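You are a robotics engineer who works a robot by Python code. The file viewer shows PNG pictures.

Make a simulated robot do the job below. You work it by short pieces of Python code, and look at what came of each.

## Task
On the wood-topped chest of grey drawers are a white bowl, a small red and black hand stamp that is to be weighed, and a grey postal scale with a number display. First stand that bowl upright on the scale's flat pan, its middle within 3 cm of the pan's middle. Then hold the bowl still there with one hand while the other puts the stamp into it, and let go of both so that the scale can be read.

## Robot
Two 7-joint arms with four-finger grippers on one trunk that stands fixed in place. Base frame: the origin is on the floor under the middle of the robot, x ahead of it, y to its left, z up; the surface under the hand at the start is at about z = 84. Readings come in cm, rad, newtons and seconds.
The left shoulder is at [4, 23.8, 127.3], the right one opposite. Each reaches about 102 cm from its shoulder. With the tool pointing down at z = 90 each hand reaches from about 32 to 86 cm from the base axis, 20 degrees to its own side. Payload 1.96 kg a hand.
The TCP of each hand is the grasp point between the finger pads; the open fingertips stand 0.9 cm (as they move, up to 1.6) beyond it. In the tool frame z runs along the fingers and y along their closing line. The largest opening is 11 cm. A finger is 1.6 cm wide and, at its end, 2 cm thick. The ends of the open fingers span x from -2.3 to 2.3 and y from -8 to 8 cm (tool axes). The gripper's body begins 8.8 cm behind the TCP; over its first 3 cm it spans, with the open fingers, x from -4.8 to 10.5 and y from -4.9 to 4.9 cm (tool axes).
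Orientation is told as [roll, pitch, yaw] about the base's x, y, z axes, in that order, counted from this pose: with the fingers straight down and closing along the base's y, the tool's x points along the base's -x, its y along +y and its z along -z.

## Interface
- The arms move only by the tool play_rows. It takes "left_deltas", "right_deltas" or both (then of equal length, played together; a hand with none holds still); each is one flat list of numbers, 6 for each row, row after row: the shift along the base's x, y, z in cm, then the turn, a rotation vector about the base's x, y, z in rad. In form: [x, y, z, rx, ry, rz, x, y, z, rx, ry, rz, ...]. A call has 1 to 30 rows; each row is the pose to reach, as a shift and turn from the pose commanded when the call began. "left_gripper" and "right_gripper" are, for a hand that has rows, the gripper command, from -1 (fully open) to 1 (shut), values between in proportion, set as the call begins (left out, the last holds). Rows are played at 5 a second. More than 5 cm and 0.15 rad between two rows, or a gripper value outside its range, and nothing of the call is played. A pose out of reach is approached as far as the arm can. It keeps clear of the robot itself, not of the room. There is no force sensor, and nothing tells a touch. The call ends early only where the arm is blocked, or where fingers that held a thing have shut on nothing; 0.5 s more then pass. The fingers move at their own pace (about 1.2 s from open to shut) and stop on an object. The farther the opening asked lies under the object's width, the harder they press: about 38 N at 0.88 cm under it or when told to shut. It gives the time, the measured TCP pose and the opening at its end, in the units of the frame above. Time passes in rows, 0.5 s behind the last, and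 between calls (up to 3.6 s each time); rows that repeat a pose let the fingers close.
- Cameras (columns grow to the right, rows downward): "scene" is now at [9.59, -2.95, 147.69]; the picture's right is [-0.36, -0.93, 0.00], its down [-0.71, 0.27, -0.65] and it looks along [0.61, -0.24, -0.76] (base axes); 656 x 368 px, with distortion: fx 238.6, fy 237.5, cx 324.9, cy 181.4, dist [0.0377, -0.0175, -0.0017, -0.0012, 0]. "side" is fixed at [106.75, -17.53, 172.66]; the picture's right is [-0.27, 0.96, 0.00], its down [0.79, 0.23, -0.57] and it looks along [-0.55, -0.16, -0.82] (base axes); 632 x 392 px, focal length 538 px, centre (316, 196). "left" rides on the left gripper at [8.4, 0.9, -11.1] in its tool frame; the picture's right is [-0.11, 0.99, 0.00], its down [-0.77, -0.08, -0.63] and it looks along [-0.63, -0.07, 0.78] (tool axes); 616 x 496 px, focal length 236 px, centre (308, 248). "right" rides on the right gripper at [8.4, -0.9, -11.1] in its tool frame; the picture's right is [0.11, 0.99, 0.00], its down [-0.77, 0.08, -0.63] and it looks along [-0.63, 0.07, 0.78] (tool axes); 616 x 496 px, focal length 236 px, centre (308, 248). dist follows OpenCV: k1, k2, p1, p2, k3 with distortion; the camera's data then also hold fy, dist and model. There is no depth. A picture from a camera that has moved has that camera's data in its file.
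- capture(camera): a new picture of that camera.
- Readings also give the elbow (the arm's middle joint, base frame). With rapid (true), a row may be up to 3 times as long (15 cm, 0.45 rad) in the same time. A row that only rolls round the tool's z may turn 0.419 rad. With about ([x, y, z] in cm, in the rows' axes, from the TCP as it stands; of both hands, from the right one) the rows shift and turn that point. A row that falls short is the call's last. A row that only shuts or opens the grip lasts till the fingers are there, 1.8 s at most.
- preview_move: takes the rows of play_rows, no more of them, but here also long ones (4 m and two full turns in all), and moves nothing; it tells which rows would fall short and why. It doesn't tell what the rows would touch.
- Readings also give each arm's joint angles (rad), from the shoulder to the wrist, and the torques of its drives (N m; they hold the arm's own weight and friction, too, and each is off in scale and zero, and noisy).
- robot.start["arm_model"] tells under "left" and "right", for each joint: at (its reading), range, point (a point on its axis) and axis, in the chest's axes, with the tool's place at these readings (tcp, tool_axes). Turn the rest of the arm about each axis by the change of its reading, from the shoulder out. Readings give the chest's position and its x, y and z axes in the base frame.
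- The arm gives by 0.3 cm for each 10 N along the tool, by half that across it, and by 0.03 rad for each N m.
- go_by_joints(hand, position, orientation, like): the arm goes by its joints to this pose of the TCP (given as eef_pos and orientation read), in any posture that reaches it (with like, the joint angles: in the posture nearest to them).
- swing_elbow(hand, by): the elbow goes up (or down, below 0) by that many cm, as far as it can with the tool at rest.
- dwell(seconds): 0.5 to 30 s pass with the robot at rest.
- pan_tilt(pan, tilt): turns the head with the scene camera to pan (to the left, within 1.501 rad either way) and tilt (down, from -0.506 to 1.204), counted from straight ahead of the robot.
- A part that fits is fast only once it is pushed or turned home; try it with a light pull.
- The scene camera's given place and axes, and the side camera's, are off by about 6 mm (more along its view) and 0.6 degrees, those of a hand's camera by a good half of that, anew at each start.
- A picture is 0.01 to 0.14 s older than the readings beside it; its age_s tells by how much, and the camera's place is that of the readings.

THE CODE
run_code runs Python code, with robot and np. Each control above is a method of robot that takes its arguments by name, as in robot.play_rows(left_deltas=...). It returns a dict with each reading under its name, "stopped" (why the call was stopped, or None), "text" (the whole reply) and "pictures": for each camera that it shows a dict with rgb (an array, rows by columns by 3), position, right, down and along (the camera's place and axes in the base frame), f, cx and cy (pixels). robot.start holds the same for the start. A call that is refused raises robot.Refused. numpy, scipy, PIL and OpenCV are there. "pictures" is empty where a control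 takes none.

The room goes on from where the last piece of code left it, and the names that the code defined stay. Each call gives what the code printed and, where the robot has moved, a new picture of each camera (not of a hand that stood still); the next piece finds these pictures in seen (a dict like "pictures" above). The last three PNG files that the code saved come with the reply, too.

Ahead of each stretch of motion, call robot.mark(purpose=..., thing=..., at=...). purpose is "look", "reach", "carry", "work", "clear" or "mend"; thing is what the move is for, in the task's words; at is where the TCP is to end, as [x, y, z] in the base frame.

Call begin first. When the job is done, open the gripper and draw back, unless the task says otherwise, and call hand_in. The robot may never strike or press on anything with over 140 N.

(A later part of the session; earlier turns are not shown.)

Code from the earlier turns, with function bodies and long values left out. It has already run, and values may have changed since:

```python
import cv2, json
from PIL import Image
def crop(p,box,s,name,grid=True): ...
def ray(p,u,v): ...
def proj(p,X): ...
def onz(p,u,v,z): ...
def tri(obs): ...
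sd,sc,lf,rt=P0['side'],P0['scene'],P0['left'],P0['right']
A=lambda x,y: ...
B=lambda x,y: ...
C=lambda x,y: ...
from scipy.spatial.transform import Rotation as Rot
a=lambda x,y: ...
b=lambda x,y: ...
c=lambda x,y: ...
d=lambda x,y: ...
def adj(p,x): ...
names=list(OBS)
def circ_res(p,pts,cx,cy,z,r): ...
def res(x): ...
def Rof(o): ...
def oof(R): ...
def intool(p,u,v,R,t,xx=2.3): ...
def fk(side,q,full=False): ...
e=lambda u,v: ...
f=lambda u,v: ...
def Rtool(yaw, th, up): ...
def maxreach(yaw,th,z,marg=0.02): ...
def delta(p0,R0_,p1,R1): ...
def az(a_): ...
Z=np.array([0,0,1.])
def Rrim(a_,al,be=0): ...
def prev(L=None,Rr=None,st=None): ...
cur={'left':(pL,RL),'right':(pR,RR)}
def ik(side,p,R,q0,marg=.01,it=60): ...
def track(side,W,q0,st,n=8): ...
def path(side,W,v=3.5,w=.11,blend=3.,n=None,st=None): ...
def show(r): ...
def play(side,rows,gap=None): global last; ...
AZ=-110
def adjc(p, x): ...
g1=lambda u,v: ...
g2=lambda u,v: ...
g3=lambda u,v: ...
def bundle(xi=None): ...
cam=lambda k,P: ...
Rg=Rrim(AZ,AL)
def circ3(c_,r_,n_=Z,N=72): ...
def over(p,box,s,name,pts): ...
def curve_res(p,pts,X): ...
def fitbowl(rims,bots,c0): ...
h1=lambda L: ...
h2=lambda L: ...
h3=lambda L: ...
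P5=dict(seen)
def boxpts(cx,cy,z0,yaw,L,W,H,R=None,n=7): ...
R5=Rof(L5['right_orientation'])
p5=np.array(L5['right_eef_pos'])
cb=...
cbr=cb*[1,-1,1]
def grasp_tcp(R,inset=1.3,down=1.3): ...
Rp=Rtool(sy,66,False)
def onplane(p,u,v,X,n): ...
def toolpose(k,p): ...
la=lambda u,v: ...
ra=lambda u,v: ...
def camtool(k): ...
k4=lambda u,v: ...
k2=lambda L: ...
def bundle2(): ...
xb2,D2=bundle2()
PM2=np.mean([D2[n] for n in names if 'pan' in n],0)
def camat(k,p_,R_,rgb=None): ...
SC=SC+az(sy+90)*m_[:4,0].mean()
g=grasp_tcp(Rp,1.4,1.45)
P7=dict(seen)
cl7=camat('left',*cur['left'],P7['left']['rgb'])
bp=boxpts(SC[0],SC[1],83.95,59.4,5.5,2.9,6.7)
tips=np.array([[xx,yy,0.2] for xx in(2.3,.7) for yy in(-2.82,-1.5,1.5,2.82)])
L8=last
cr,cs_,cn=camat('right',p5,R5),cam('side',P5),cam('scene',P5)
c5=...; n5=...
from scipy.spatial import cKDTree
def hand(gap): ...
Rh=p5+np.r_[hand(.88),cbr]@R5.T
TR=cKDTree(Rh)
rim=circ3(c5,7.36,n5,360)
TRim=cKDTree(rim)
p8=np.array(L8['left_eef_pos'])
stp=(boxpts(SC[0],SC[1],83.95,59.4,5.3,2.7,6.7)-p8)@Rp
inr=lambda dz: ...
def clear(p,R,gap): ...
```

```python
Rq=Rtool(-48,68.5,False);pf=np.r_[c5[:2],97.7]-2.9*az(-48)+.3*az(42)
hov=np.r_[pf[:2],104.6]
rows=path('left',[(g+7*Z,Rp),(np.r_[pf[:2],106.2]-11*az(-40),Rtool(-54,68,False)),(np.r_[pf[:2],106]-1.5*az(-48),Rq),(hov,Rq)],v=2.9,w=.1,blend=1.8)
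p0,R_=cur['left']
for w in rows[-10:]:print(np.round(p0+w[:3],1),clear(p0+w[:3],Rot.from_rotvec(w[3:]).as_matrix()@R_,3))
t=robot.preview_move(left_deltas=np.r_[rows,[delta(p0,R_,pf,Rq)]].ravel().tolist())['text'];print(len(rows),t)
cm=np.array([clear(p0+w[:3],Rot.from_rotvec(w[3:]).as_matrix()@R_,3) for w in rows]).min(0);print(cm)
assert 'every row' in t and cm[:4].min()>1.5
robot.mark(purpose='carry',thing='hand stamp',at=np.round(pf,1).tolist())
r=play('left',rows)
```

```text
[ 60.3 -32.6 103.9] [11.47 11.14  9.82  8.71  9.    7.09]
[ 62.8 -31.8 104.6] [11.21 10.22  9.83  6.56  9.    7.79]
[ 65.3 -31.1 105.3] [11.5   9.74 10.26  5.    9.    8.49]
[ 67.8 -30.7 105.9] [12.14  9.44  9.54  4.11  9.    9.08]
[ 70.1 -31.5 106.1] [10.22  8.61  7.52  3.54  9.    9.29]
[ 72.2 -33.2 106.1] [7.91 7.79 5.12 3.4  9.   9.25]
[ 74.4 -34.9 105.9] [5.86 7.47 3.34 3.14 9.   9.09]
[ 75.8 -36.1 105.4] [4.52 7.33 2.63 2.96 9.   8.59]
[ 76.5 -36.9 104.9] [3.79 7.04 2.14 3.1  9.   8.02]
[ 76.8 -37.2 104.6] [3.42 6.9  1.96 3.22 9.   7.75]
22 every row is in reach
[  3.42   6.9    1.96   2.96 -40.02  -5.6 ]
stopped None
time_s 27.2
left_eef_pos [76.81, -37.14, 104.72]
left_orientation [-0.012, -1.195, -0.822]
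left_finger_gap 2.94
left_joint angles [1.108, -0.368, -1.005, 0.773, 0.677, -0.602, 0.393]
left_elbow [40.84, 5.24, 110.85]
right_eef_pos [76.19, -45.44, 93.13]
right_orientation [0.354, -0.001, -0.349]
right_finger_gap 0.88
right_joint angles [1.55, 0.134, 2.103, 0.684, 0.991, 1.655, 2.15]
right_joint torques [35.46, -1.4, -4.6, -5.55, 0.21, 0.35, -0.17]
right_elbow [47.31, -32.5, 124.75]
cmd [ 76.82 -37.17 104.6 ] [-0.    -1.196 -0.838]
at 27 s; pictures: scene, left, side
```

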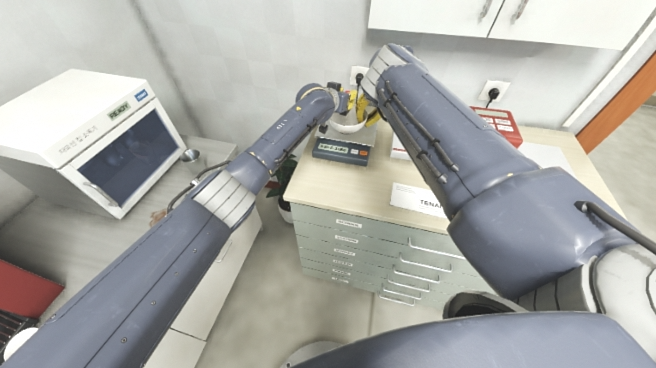

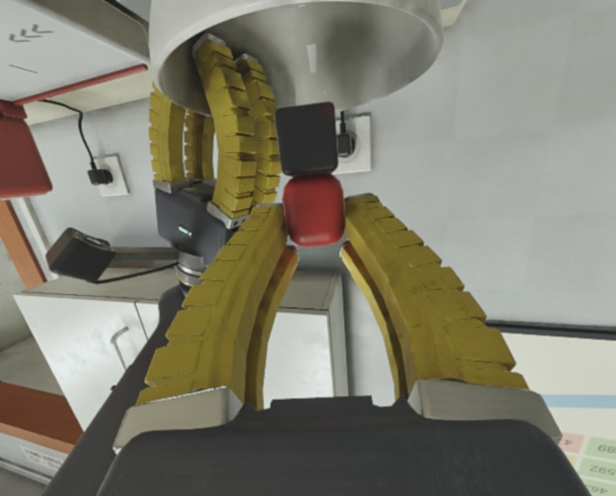

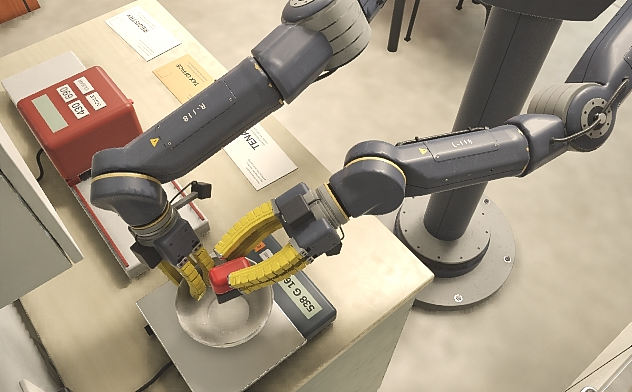

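```python
P9=dict(seen);L9=last
p9=np.array(L9['left_eef_pos']);R9=Rof(L9['left_orientation'])
cl9=camat('left',p9,R9,P9['left']['rgb'])
over(cl9,(120,0,480,260),3.3,'a.png',circ3(c5,7.36,n5,48))
over(cam('side',P9),(150,200,330,370),6,'b.png',np.r_[circ3(c5,7.36,n5,48),p9+stp@R9.T])
rp=robot.capture(camera='right')['pictures']['right']
over(camat('right',p5,R5,rp['rgb']),(200,40,616,400),3,'c.png',np.r_[circ3(c5,7.36,n5,48),p9+stp@R9.T])
print(toolpose('left',P9['left'])[0],oof(toolpose('left',P9['left'])[1]))
```

```text
[ 76.6435195  -37.13494683 104.4986742 ] [-0.01180638 -1.19662799 -0.82461262]
at 27 s; pictures: a.png, b.png, c.png
```

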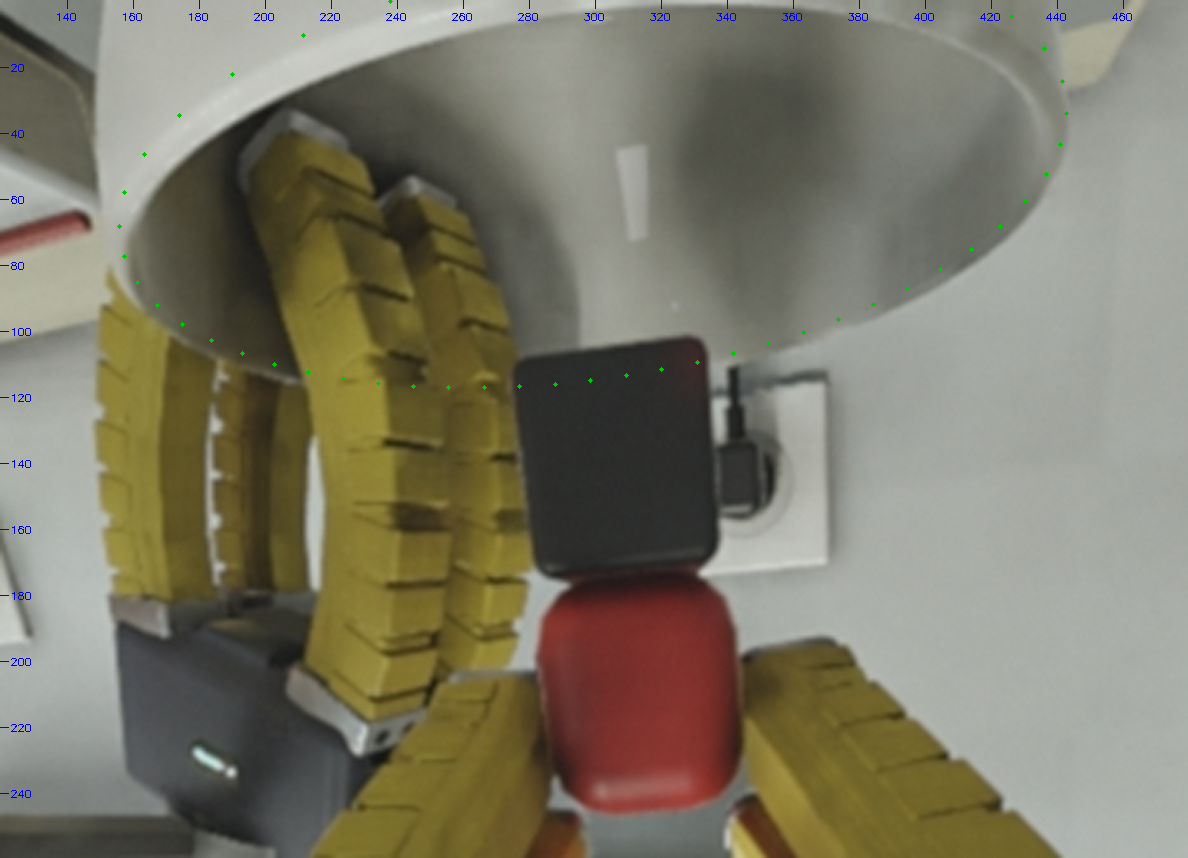

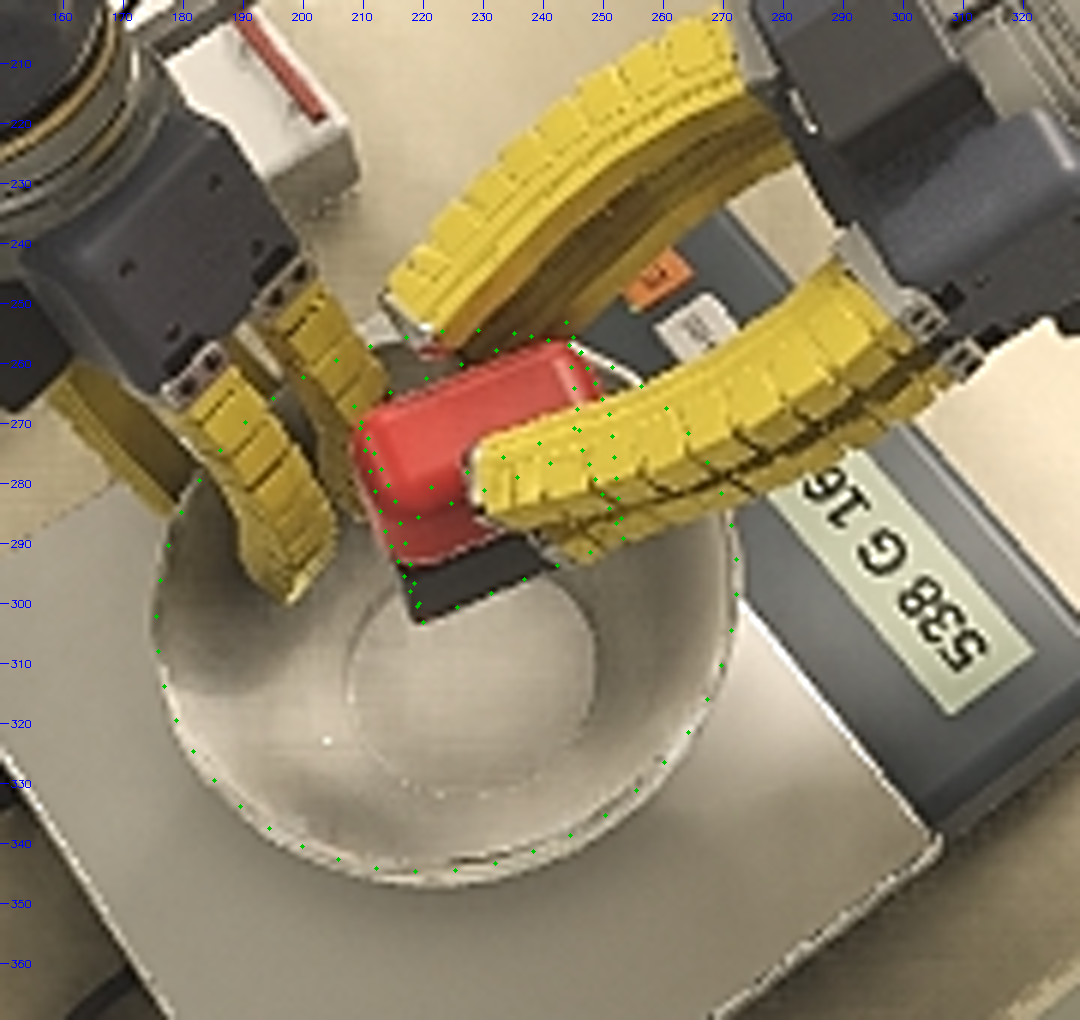

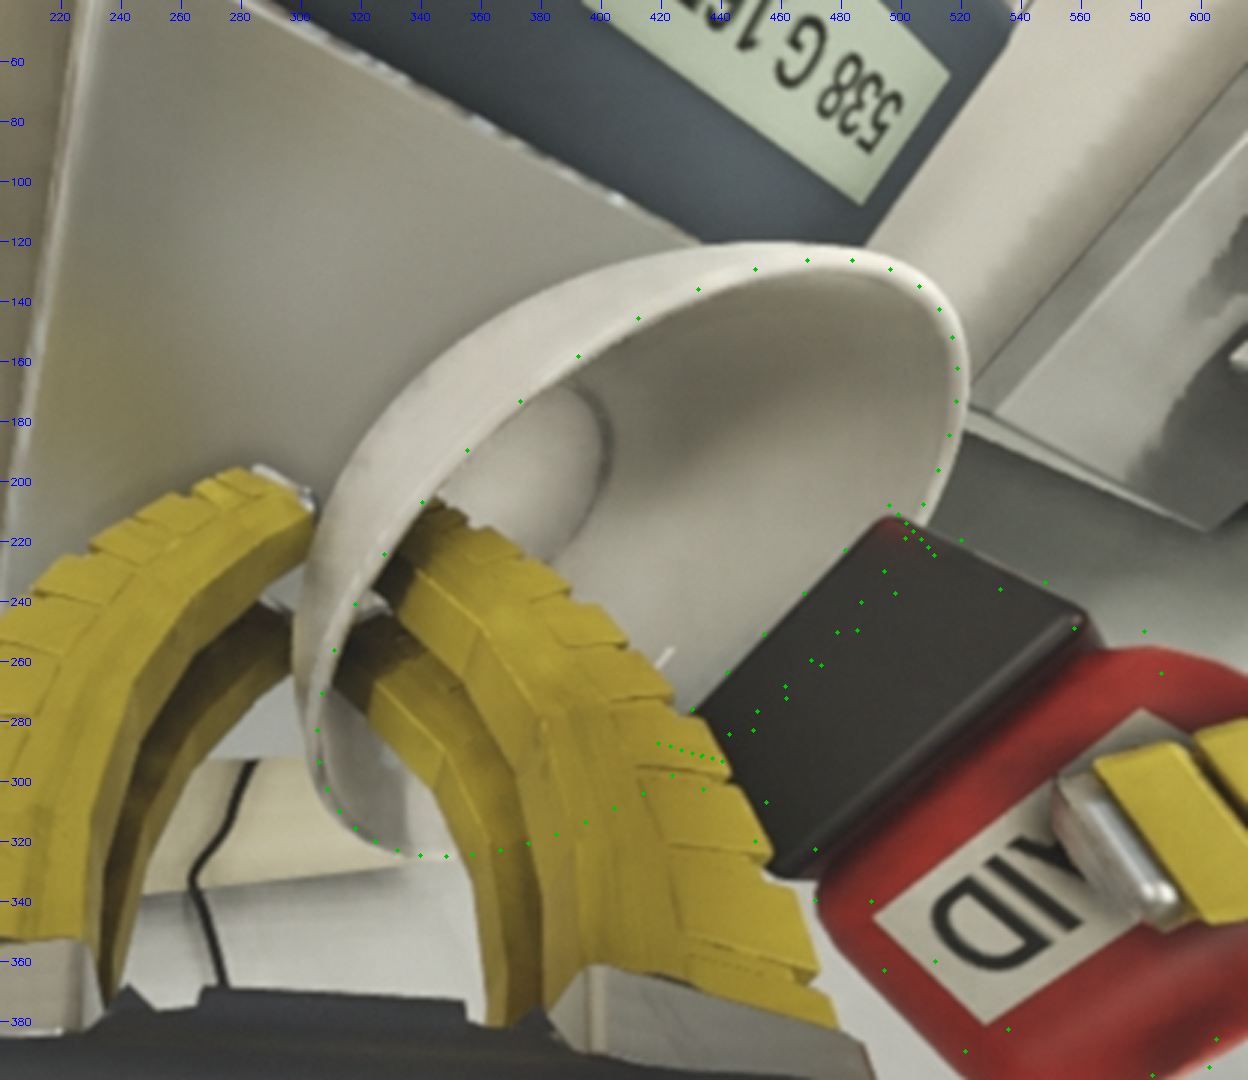

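```python
pf=np.r_[c5[:2],97.85]-2.8*az(-48)+.3*az(42)
rows=path('left',[(pf,Rq)],n=10)
t=robot.preview_move(left_deltas=rows.ravel().tolist())['text'];print(t,clear(pf,Rq,3.8),ik('left',pf,Rq,L9['left_joint angles']))
assert 'every row' in t
robot.mark(purpose='carry',thing='hand stamp',at=np.round(pf,1).tolist())
r=play('left',rows)
rp=robot.capture(camera='right')['pictures']['right']
crop(rp,(200,40,616,400),3,'c.png')
```

```text
every row is in reach [1.27 0.6  2.05 2.44 0.38 1.  ] (array([ 1.08581054, -0.39143   , -1.13035103,  0.60893489,  0.69381318,
       -0.39048705,  0.33065888]), np.float64(0.0019495415289135856))
stopped None
time_s 29.5
left_eef_pos [76.91, -37.27, 98.1]
left_orientation [0.008, -1.193, -0.841]
left_finger_gap 2.94
left_joint angles [1.133, -0.379, -1.278, 0.606, 0.696, -0.358, 0.478]
left_elbow [40.83, 4.46, 111.06]
right_eef_pos [76.13, -45.46, 93.11]
right_orientation [0.354, -0.001, -0.349]
right_finger_gap 0.88
right_joint angles [1.55, 0.134, 2.103, 0.686, 0.991, 1.655, 2.15]
right_joint torques [36.36, -0.98, -4.12, -5.31, 0.06, 0.4, -0.22]
right_elbow [47.31, -32.5, 124.75]
cmd [ 76.88 -37.24  97.85] [-0.    -1.196 -0.838]
at 30 s; pictures: scene, left, side, c.png
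```

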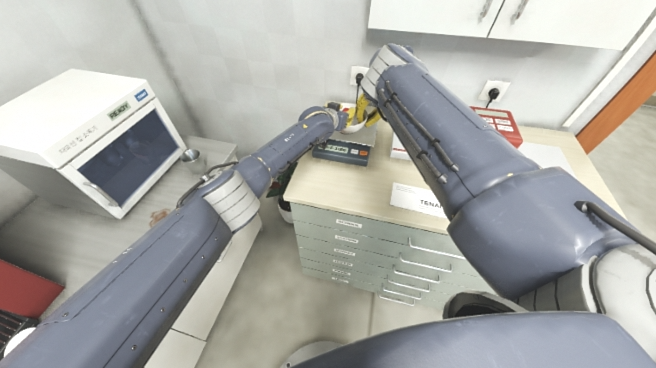

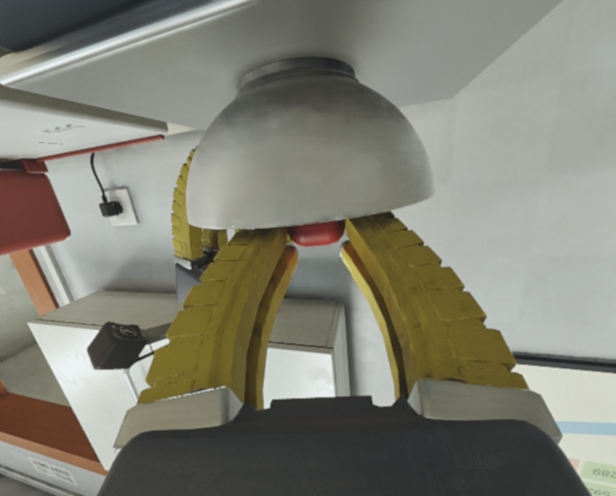

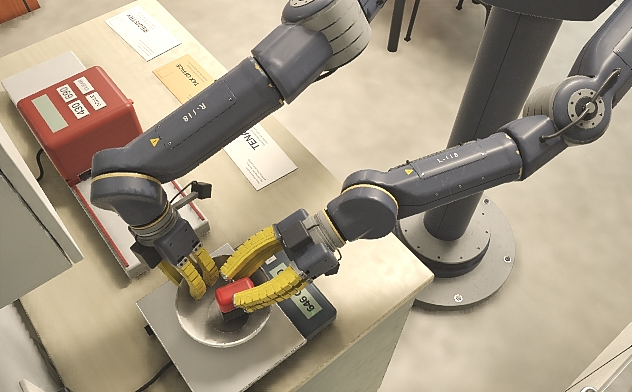

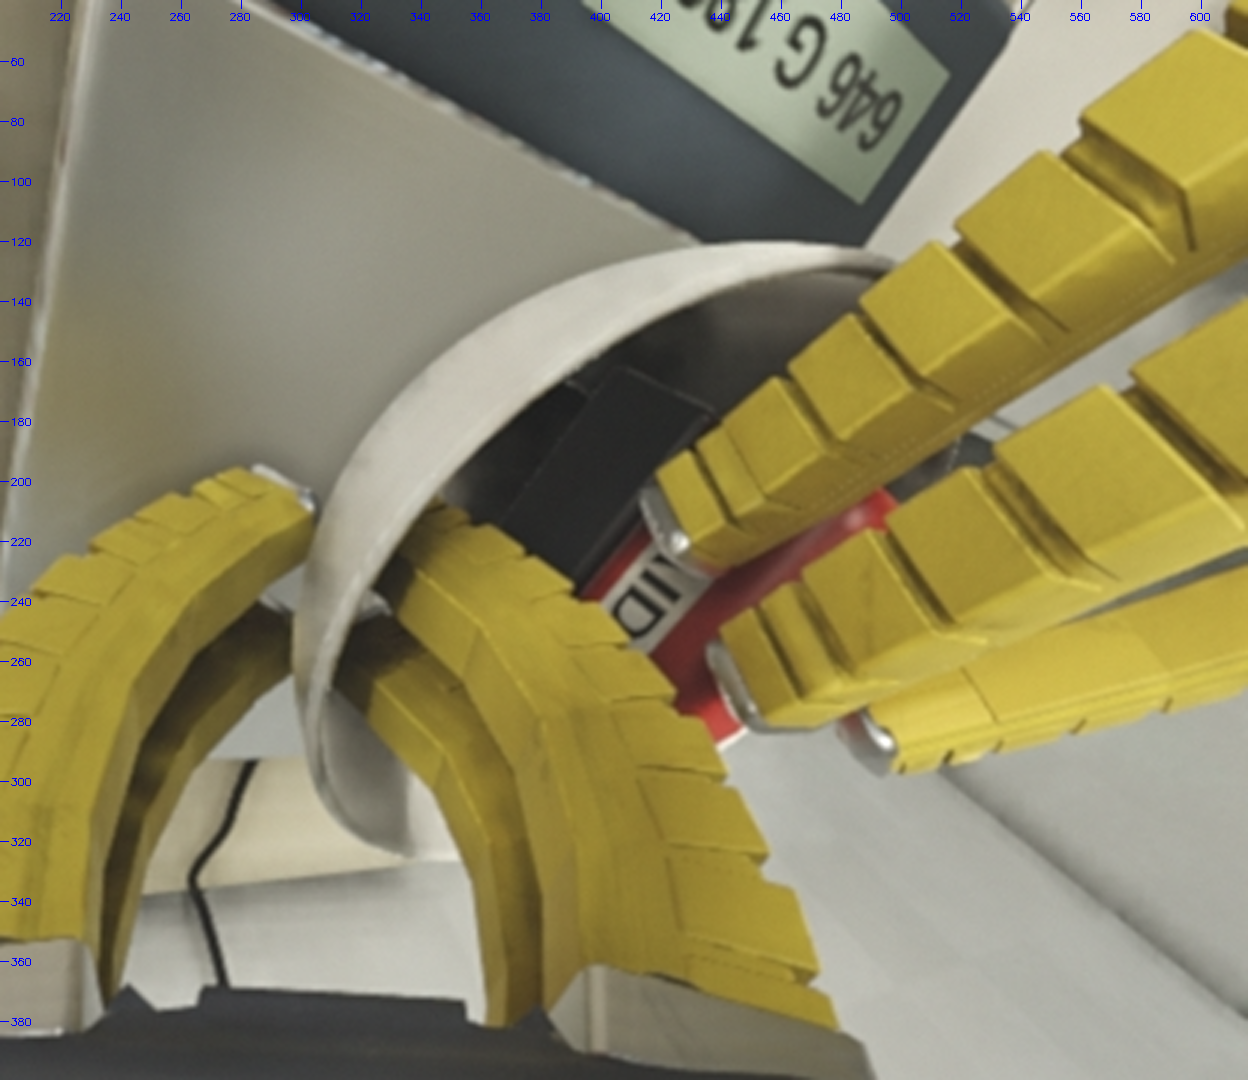

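```python
robot.mark(purpose='clear',thing='hand stamp',at=np.round(pf,1).tolist())
r=play('left',np.zeros((1,6)),gap=4.0)
rp=robot.capture(camera='right')['pictures']['right']
crop(rp,(200,40,616,400),3,'c.png')
crop(robot.capture(camera='side')['pictures']['side'],(150,200,330,370),6,'b.png')
```

```text
stopped None
time_s 30.3
left_eef_pos [76.89, -37.2, 97.86]
left_orientation [0.01, -1.193, -0.843]
left_finger_gap 4.09
left_joint angles [1.133, -0.379, -1.278, 0.604, 0.696, -0.354, 0.476]
left_elbow [40.49, 4.48, 111.28]
right_eef_pos [76.14, -45.46, 93.12]
right_orientation [0.354, -0.001, -0.349]
right_finger_gap 0.88
right_joint angles [1.55, 0.134, 2.103, 0.684, 0.991, 1.655, 2.152]
right_joint torques [35.44, -1.21, -4.28, -5.62, 0.13, 0.55, -0.24]
right_elbow [47.31, -32.5, 124.75]
cmd [ 76.88 -37.24  97.85] [-0.    -1.196 -0.838]
at 30 s; pictures: scene, left, side, c.png, b.png
```

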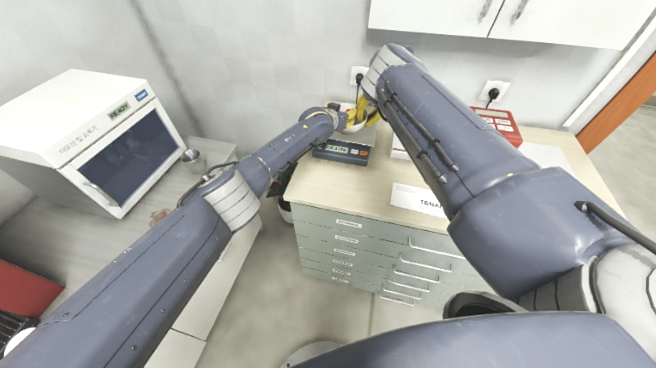

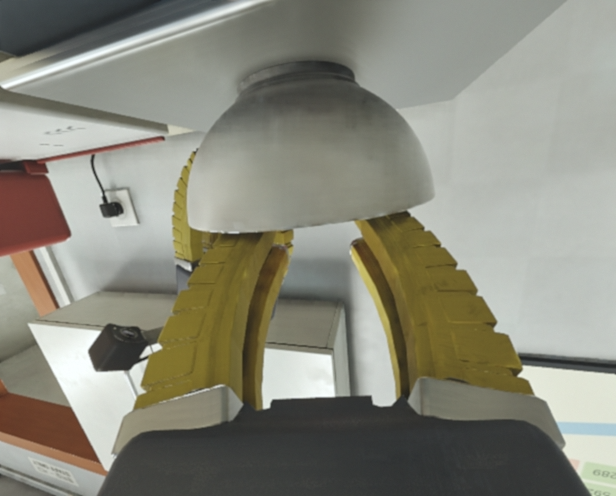

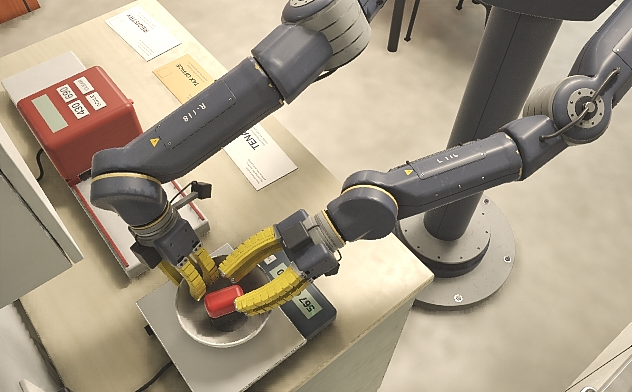

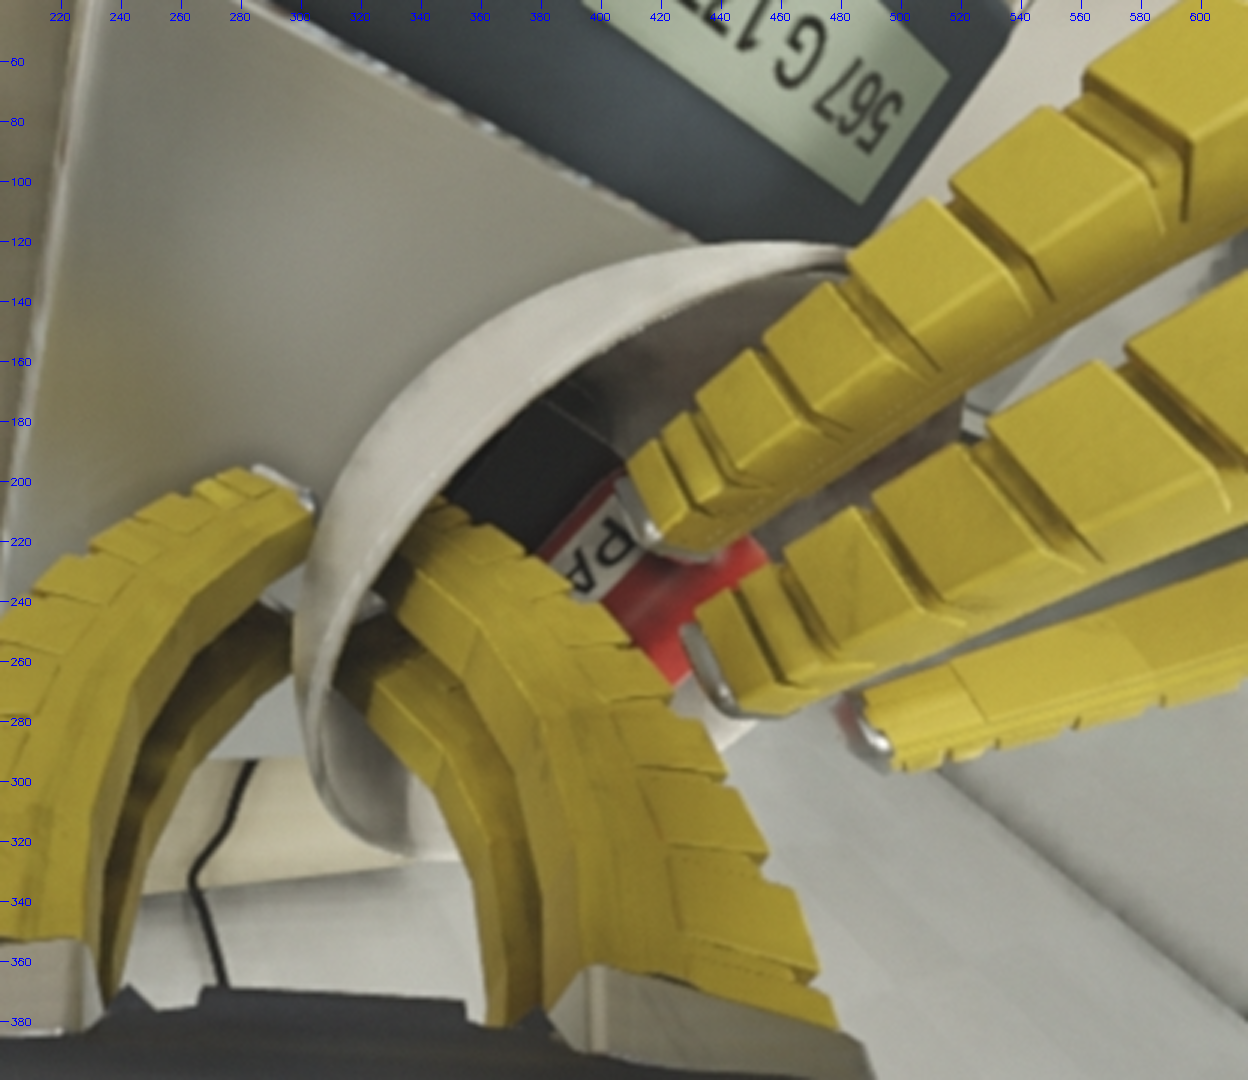

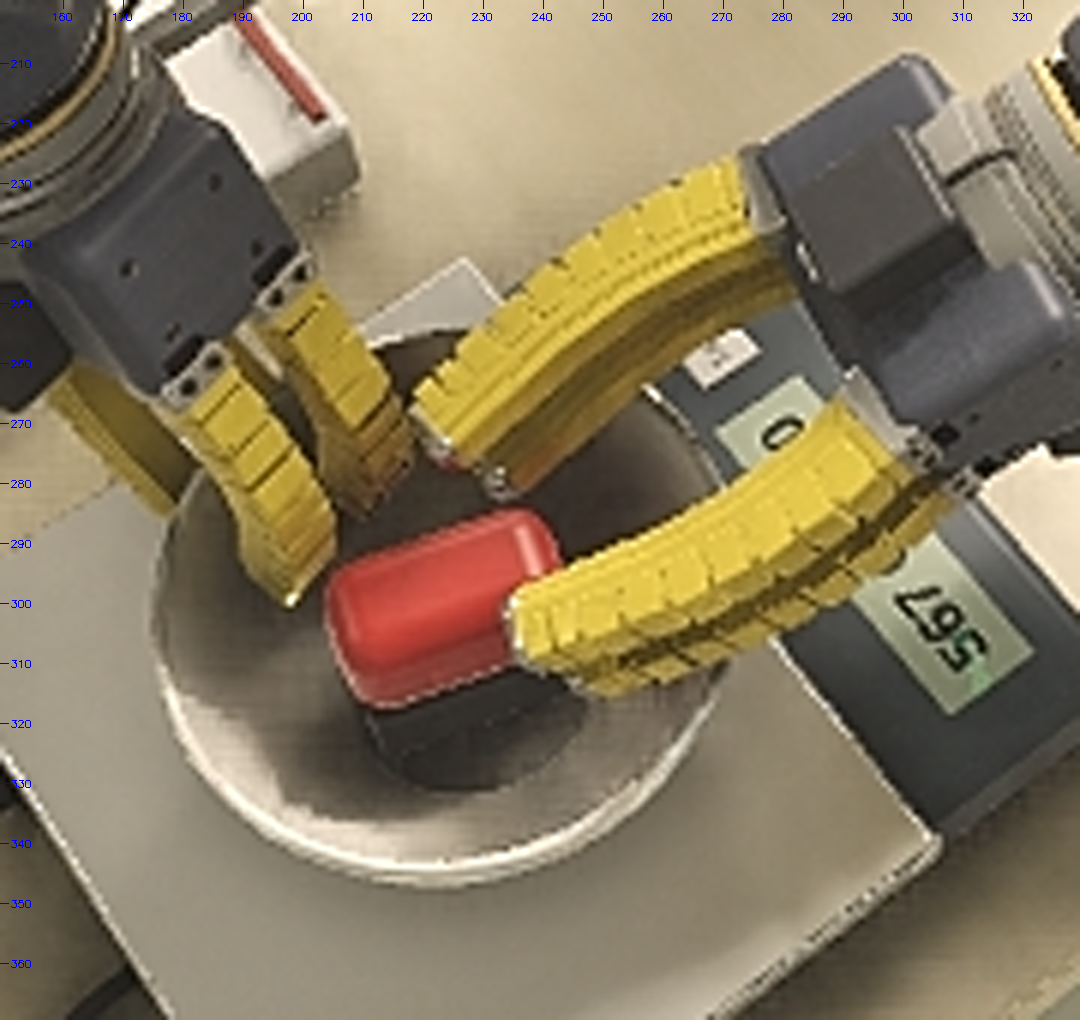

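```python
e1=pf+3.5*Z-3*az(-48);e2=pf+10*Z-20*az(-55)
rows=path('left',[(e1,Rq),(e2,Rq)],v=2.8,blend=1.2)
t=robot.preview_move(left_deltas=rows.ravel().tolist())['text'];print(t)
p0,R_=cur['left'];print([clear(p0+w[:3],R_,4.1)[:2].tolist() for w in rows[:5]])
assert 'every row' in t
robot.mark(purpose='clear',thing='hand stamp',at=np.round(e2,1).tolist())
r=play('left',rows)
assert r['stopped'] is None
p0,_=cur['right'];u1=p0+7.5*Z+1.9*az(AZ)
robot.mark(purpose='clear',thing='white bowl',at=np.round(u1,1).tolist())
r=play('right',np.zeros((1,6)),gap=2.6)
```

```text
every row is in reach
[[1.34, 0.83], [2.08, 1.43], [3.53, 2.36], [5.49, 3.42], [7.86, 4.87]]
stopped None
time_s 33.2
left_eef_pos [65.45, -20.85, 107.76]
left_orientation [0.01, -1.193, -0.843]
left_finger_gap 4.09
left_joint angles [0.97, 0.101, -1.087, 1.73, 0.689, -1.112, 0.878]
left_elbow [41.55, 25.4, 103.89]
right_eef_pos [76.14, -45.46, 93.11]
right_orientation [0.354, -0.001, -0.349]
right_finger_gap 0.88
right_joint angles [1.55, 0.134, 2.103, 0.684, 0.991, 1.655, 2.152]
right_joint torques [36.24, -1.4, -4.42, -4.85, 0.09, 0.38, -0.24]
right_elbow [47.31, -32.5, 124.75]
cmd [ 65.41 -20.86 107.85] [-0.    -1.196 -0.838]
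stopped None
time_s 33.9
left_eef_pos [65.43, -20.84, 107.77]
left_orientation [0.01, -1.193, -0.843]
left_finger_gap 4.09
left_joint angles [0.97, 0.101, -1.087, 1.731, 0.689, -1.114, 0.878]
left_elbow [41.55, 25.4, 103.89]
right_eef_pos [76.2, -45.51, 93.05]
right_orientation [0.346, 0.0, -0.35]
right_finger_gap 2.71
right_joint angles [1.548, 0.133, 2.1, 0.684, 0.99, 1.651, 2.155]
right_joint torques [37.54, -1.65, -5.75, -5.47, 0.33, 0.63, -0.12]
right_elbow [47.2, -32.55, 124.81]
cmd [ 76.09 -45.42  92.98] [ 0.349  0.    -0.349]
at 34 s; pictures: scene, right, left, side
```

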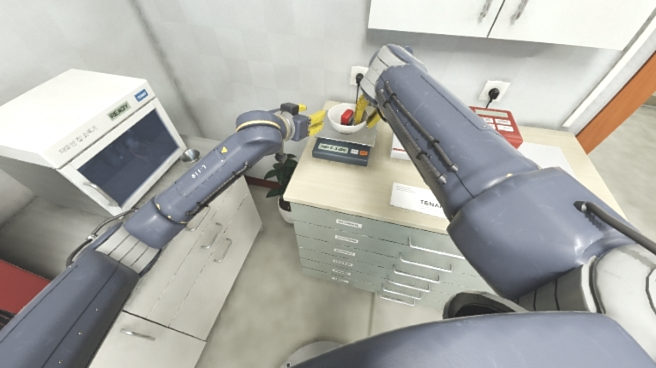

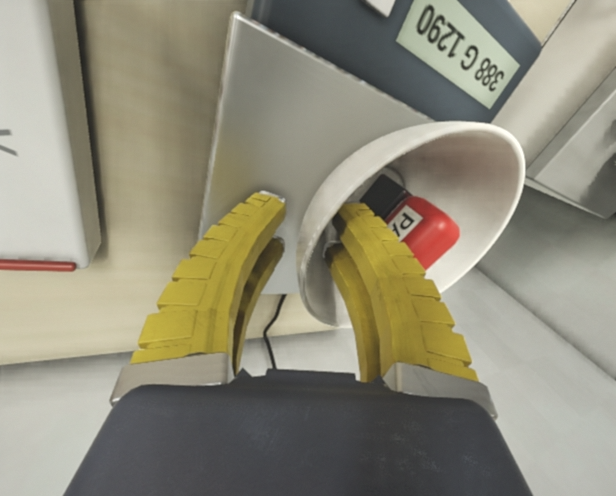

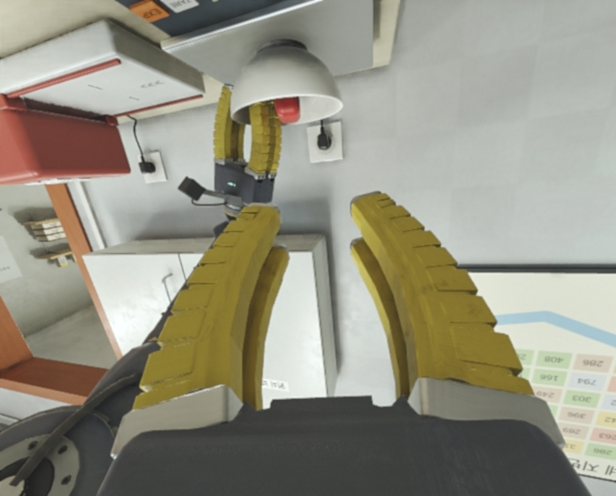

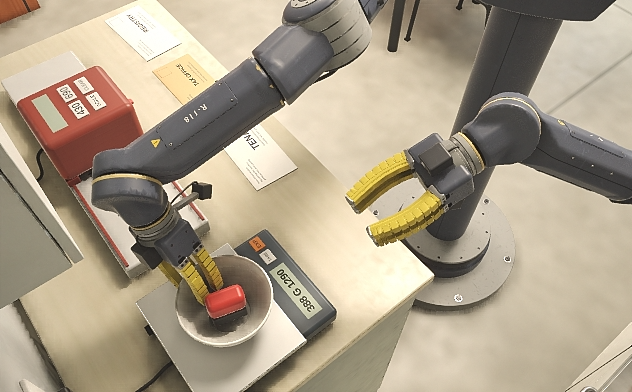

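```python
p0,_=cur['right'];u1=p0+6.5*Z+1.7*az(AZ);u2=u1+np.array([-3.5,0.2,3]);u3=np.array([57,-46.5,109.])
rows=path('right',[(u1,Rg),(u2,Rg)],v=2.4,blend=1.0)
t=robot.preview_move(right_deltas=np.r_[rows,[delta(p0,Rg,u3,Rg)]].ravel().tolist())['text'];print(t);assert 'every row' in t
robot.mark(purpose='clear',thing='white bowl',at=u3.tolist())
r=play('right',rows);assert r['stopped'] is None
rr_=path('right',[(u3,Rg)],n=8);rl_=path('left',[(cur['left'][0]-7*az(-60)+2*Z,Rq)],n=8)
kw=dict(left_deltas=rl_.ravel().tolist(),right_deltas=rr_.ravel().tolist())
t=robot.preview_move(**kw)['text'];print(t);assert 'every row' in t
r=robot.play_rows(**kw,left_gripper=-1,right_gripper=-1);show(r)
sF=robot.capture(camera='side')['pictures'];cF=cam('side',sF)
over(cF,(120,220,350,392),5,'a.png',np.r_[circ3(np.r_[c5[:2],95.6],7.36,N=36),[D2[n] for n in names if 'pan' in n]])
dif=np.abs(sF['side']['rgb'].astype(int)-sd['rgb']).clip(0,85).astype(np.uint8)*3
Image.fromarray(cv2.resize(dif,None,fx=2,fy=2)).save('b.png')
```

```text
every row is in reach
stopped None
time_s 36.0
left_eef_pos [65.43, -20.84, 107.77]
left_orientation [0.01, -1.193, -0.843]
left_finger_gap 4.09
left_joint angles [0.97, 0.101, -1.087, 1.731, 0.691, -1.112, 0.878]
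left_elbow [41.55, 25.4, 103.89]
right_eef_pos [72.05, -46.88, 102.66]
right_orientation [0.346, -0.002, -0.35]
right_finger_gap 2.71
right_joint angles [1.759, 0.058, 2.098, 1.014, 0.864, 1.728, 1.951]
right_joint torques [35.75, -2.81, -6.66, -6.8, 0.17, 0.83, -0.13]
right_elbow [47.35, -29.24, 134.03]
cmd [ 72.01 -46.82 102.48] [ 0.349  0.    -0.349]
every row is in reach
stopped None
time_s 38.2
left_eef_pos [62.0, -14.8, 109.77]
left_orientation [0.01, -1.193, -0.843]
left_finger_gap 10.98
left_joint angles [0.949, 0.229, -1.052, 1.951, 0.764, -1.23, 0.942]
left_elbow [40.34, 31.26, 103.18]
right_eef_pos [57.09, -46.49, 109.04]
right_orientation [0.346, 0.0, -0.351]
right_finger_gap 10.99
right_joint angles [2.026, -0.056, 2.105, 1.649, 0.789, 1.655, 1.585]
right_joint torques [30.98, -4.41, -7.32, -5.97, 0.02, 1.07, -0.23]
right_elbow [44.76, -24.21, 145.51]
at 38 s; pictures: scene, right, left, side, a.png, b.png
```

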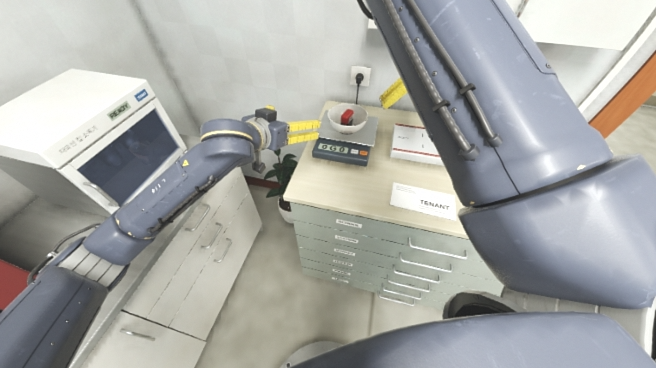

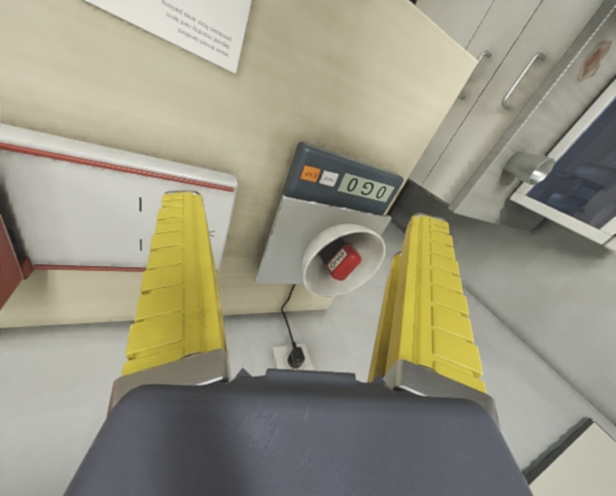

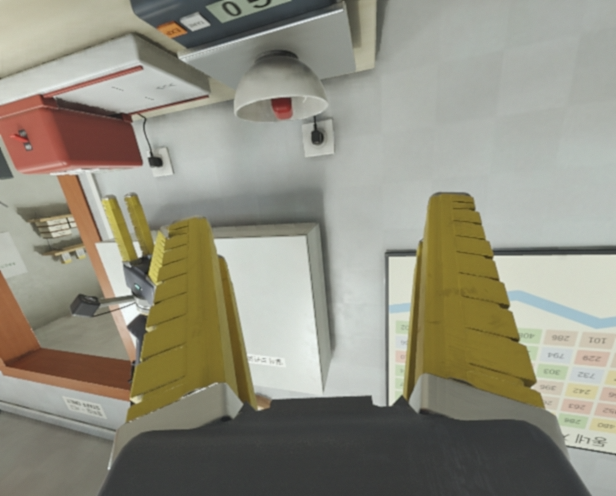

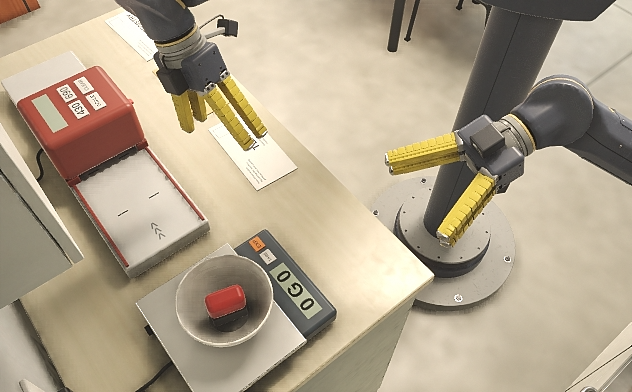

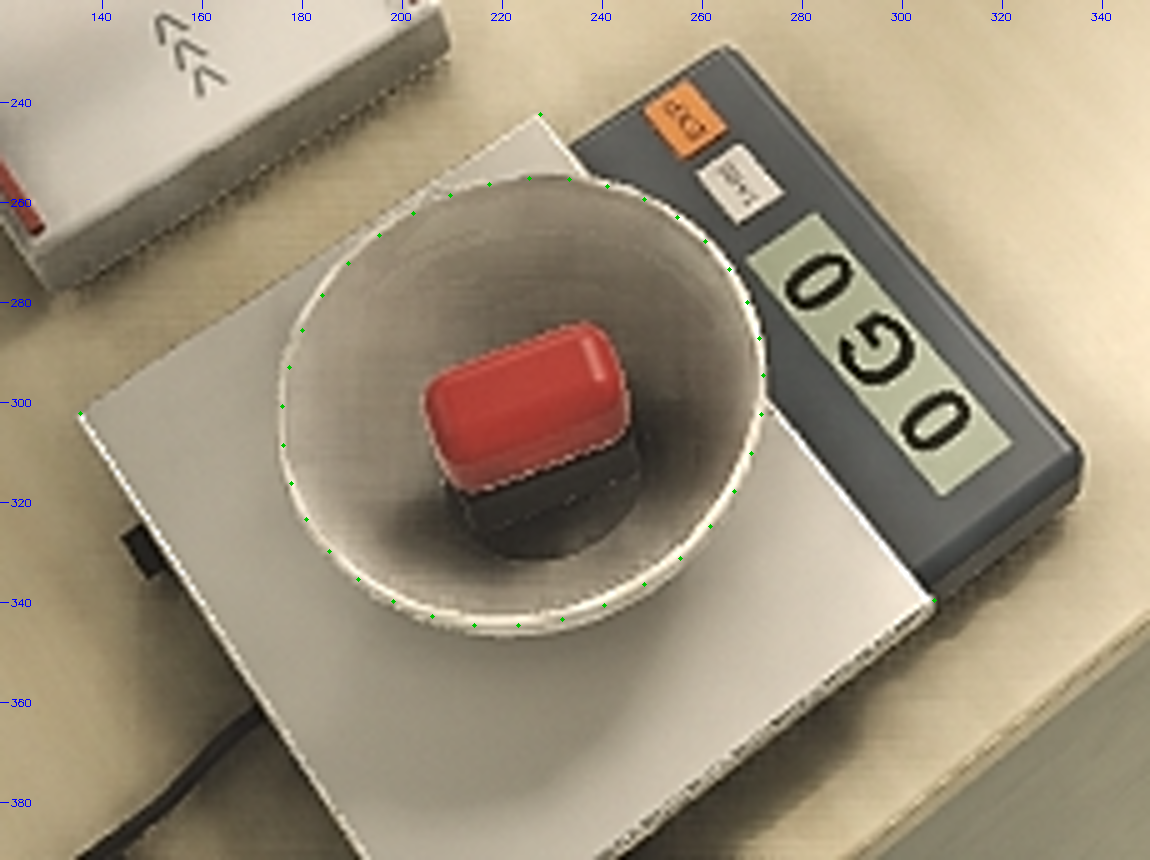

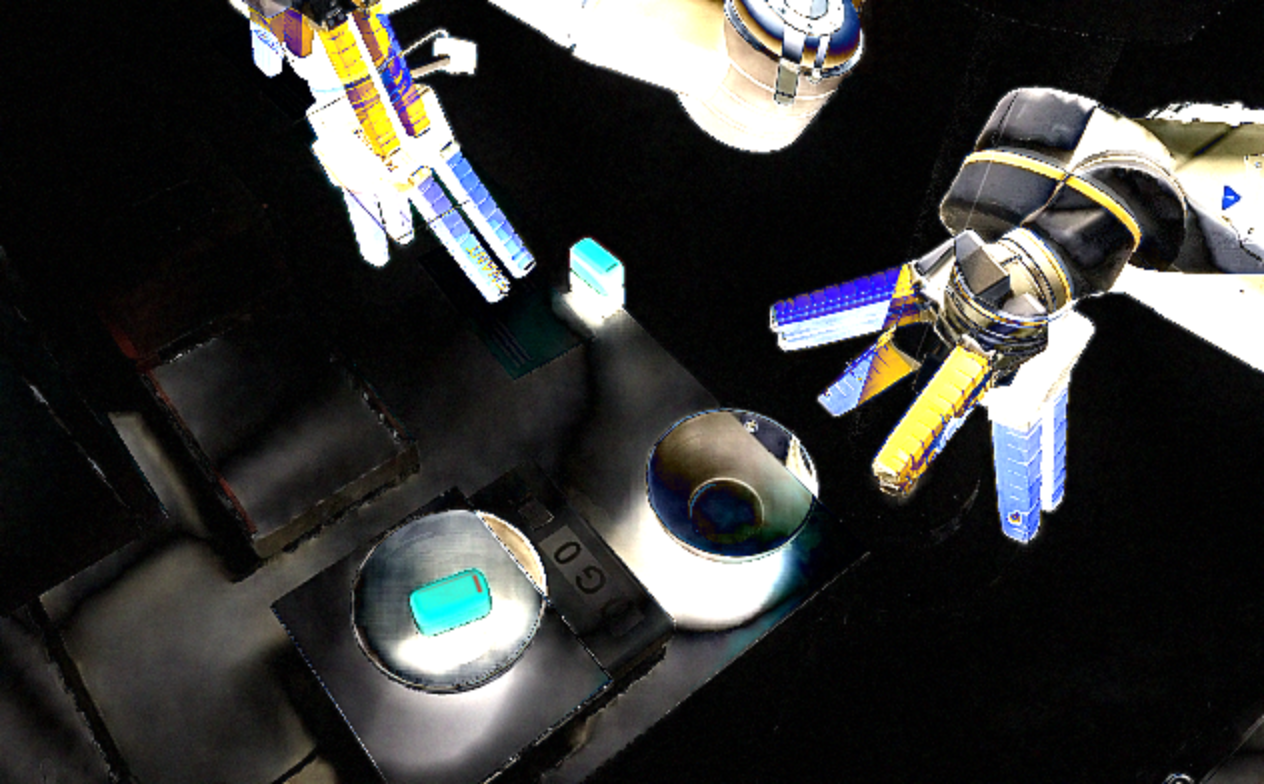

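```python
ims=[]
for i in range(2):
    robot.dwell(seconds=1.5)
    ims.append(robot.capture(camera='side')['pictures']['side']['rgb'][220:370,160:350])
Image.fromarray(cv2.resize(np.hstack(ims),None,fx=3.5,fy=3.5,interpolation=cv2.INTER_CUBIC)).save('a.png')
crop(robot.capture(camera='left')['pictures']['left'],(120,0,400,140),5,'b.png')
```

```text
at 41 s; pictures: scene, side, a.png, b.png
```

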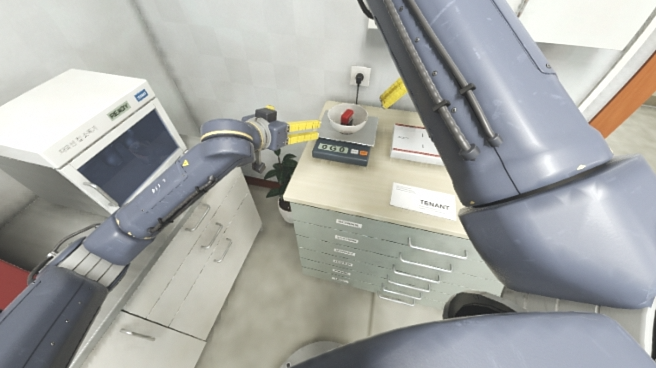

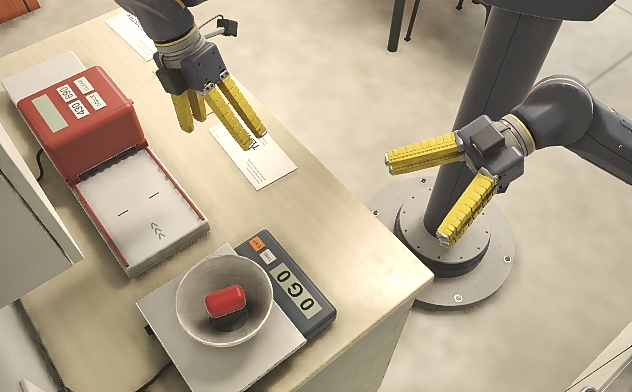

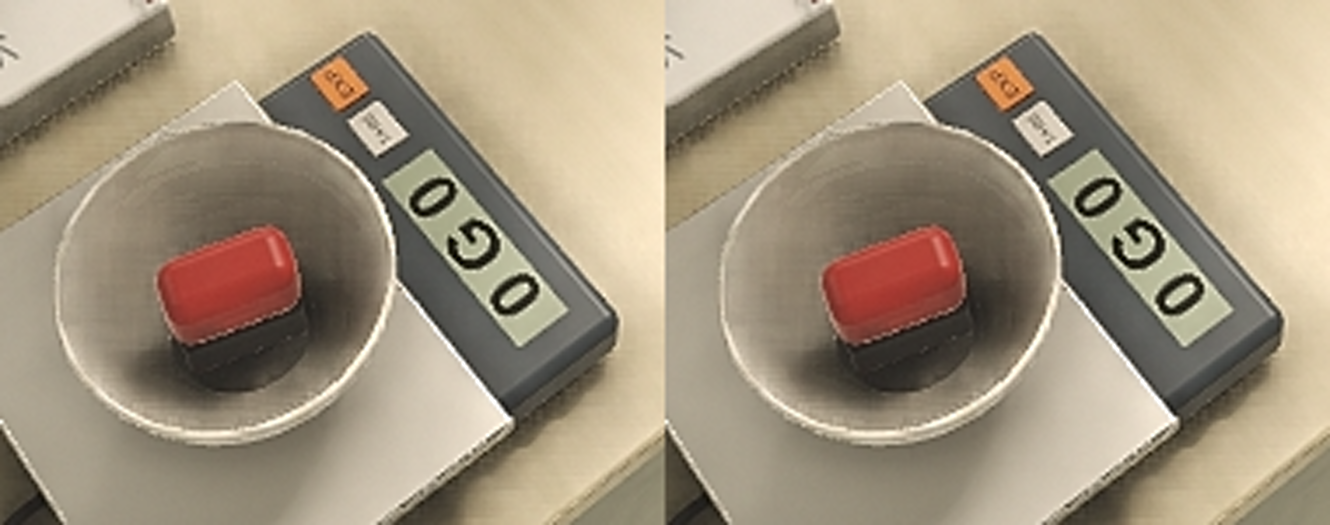

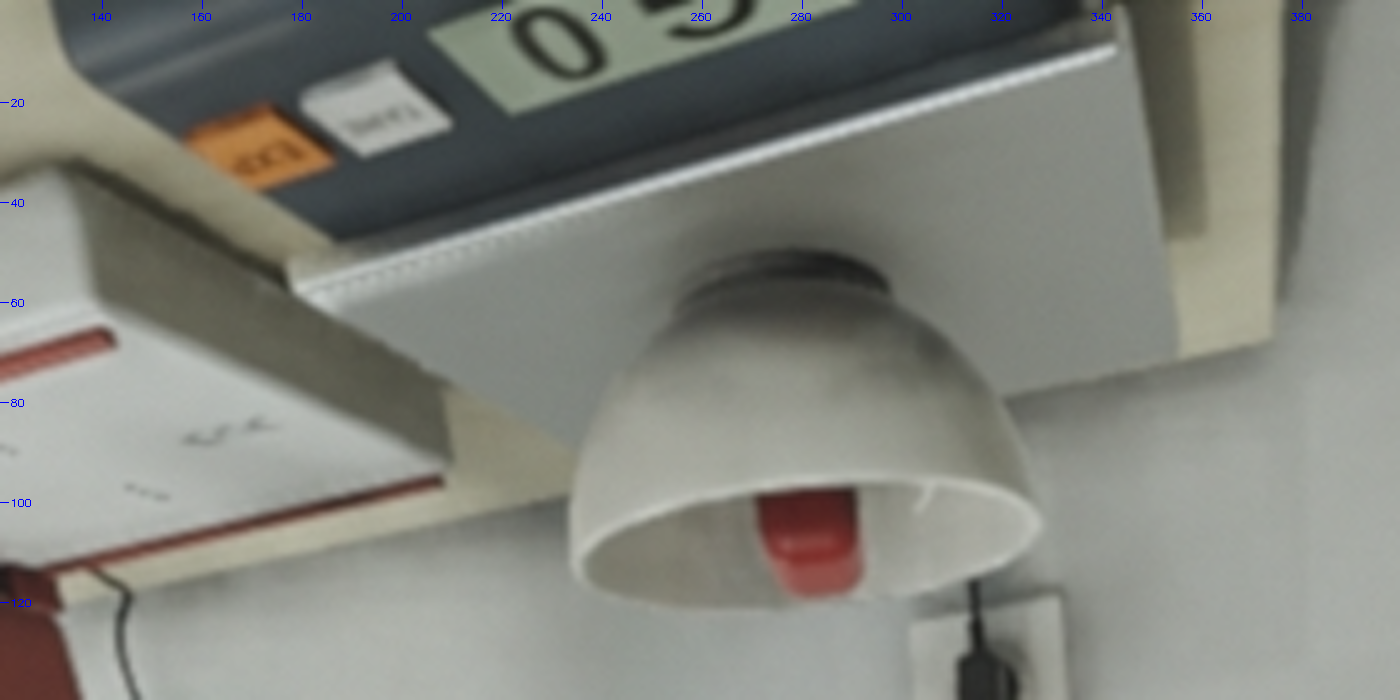

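Request:
hand_in()

```text
Handed in.
```

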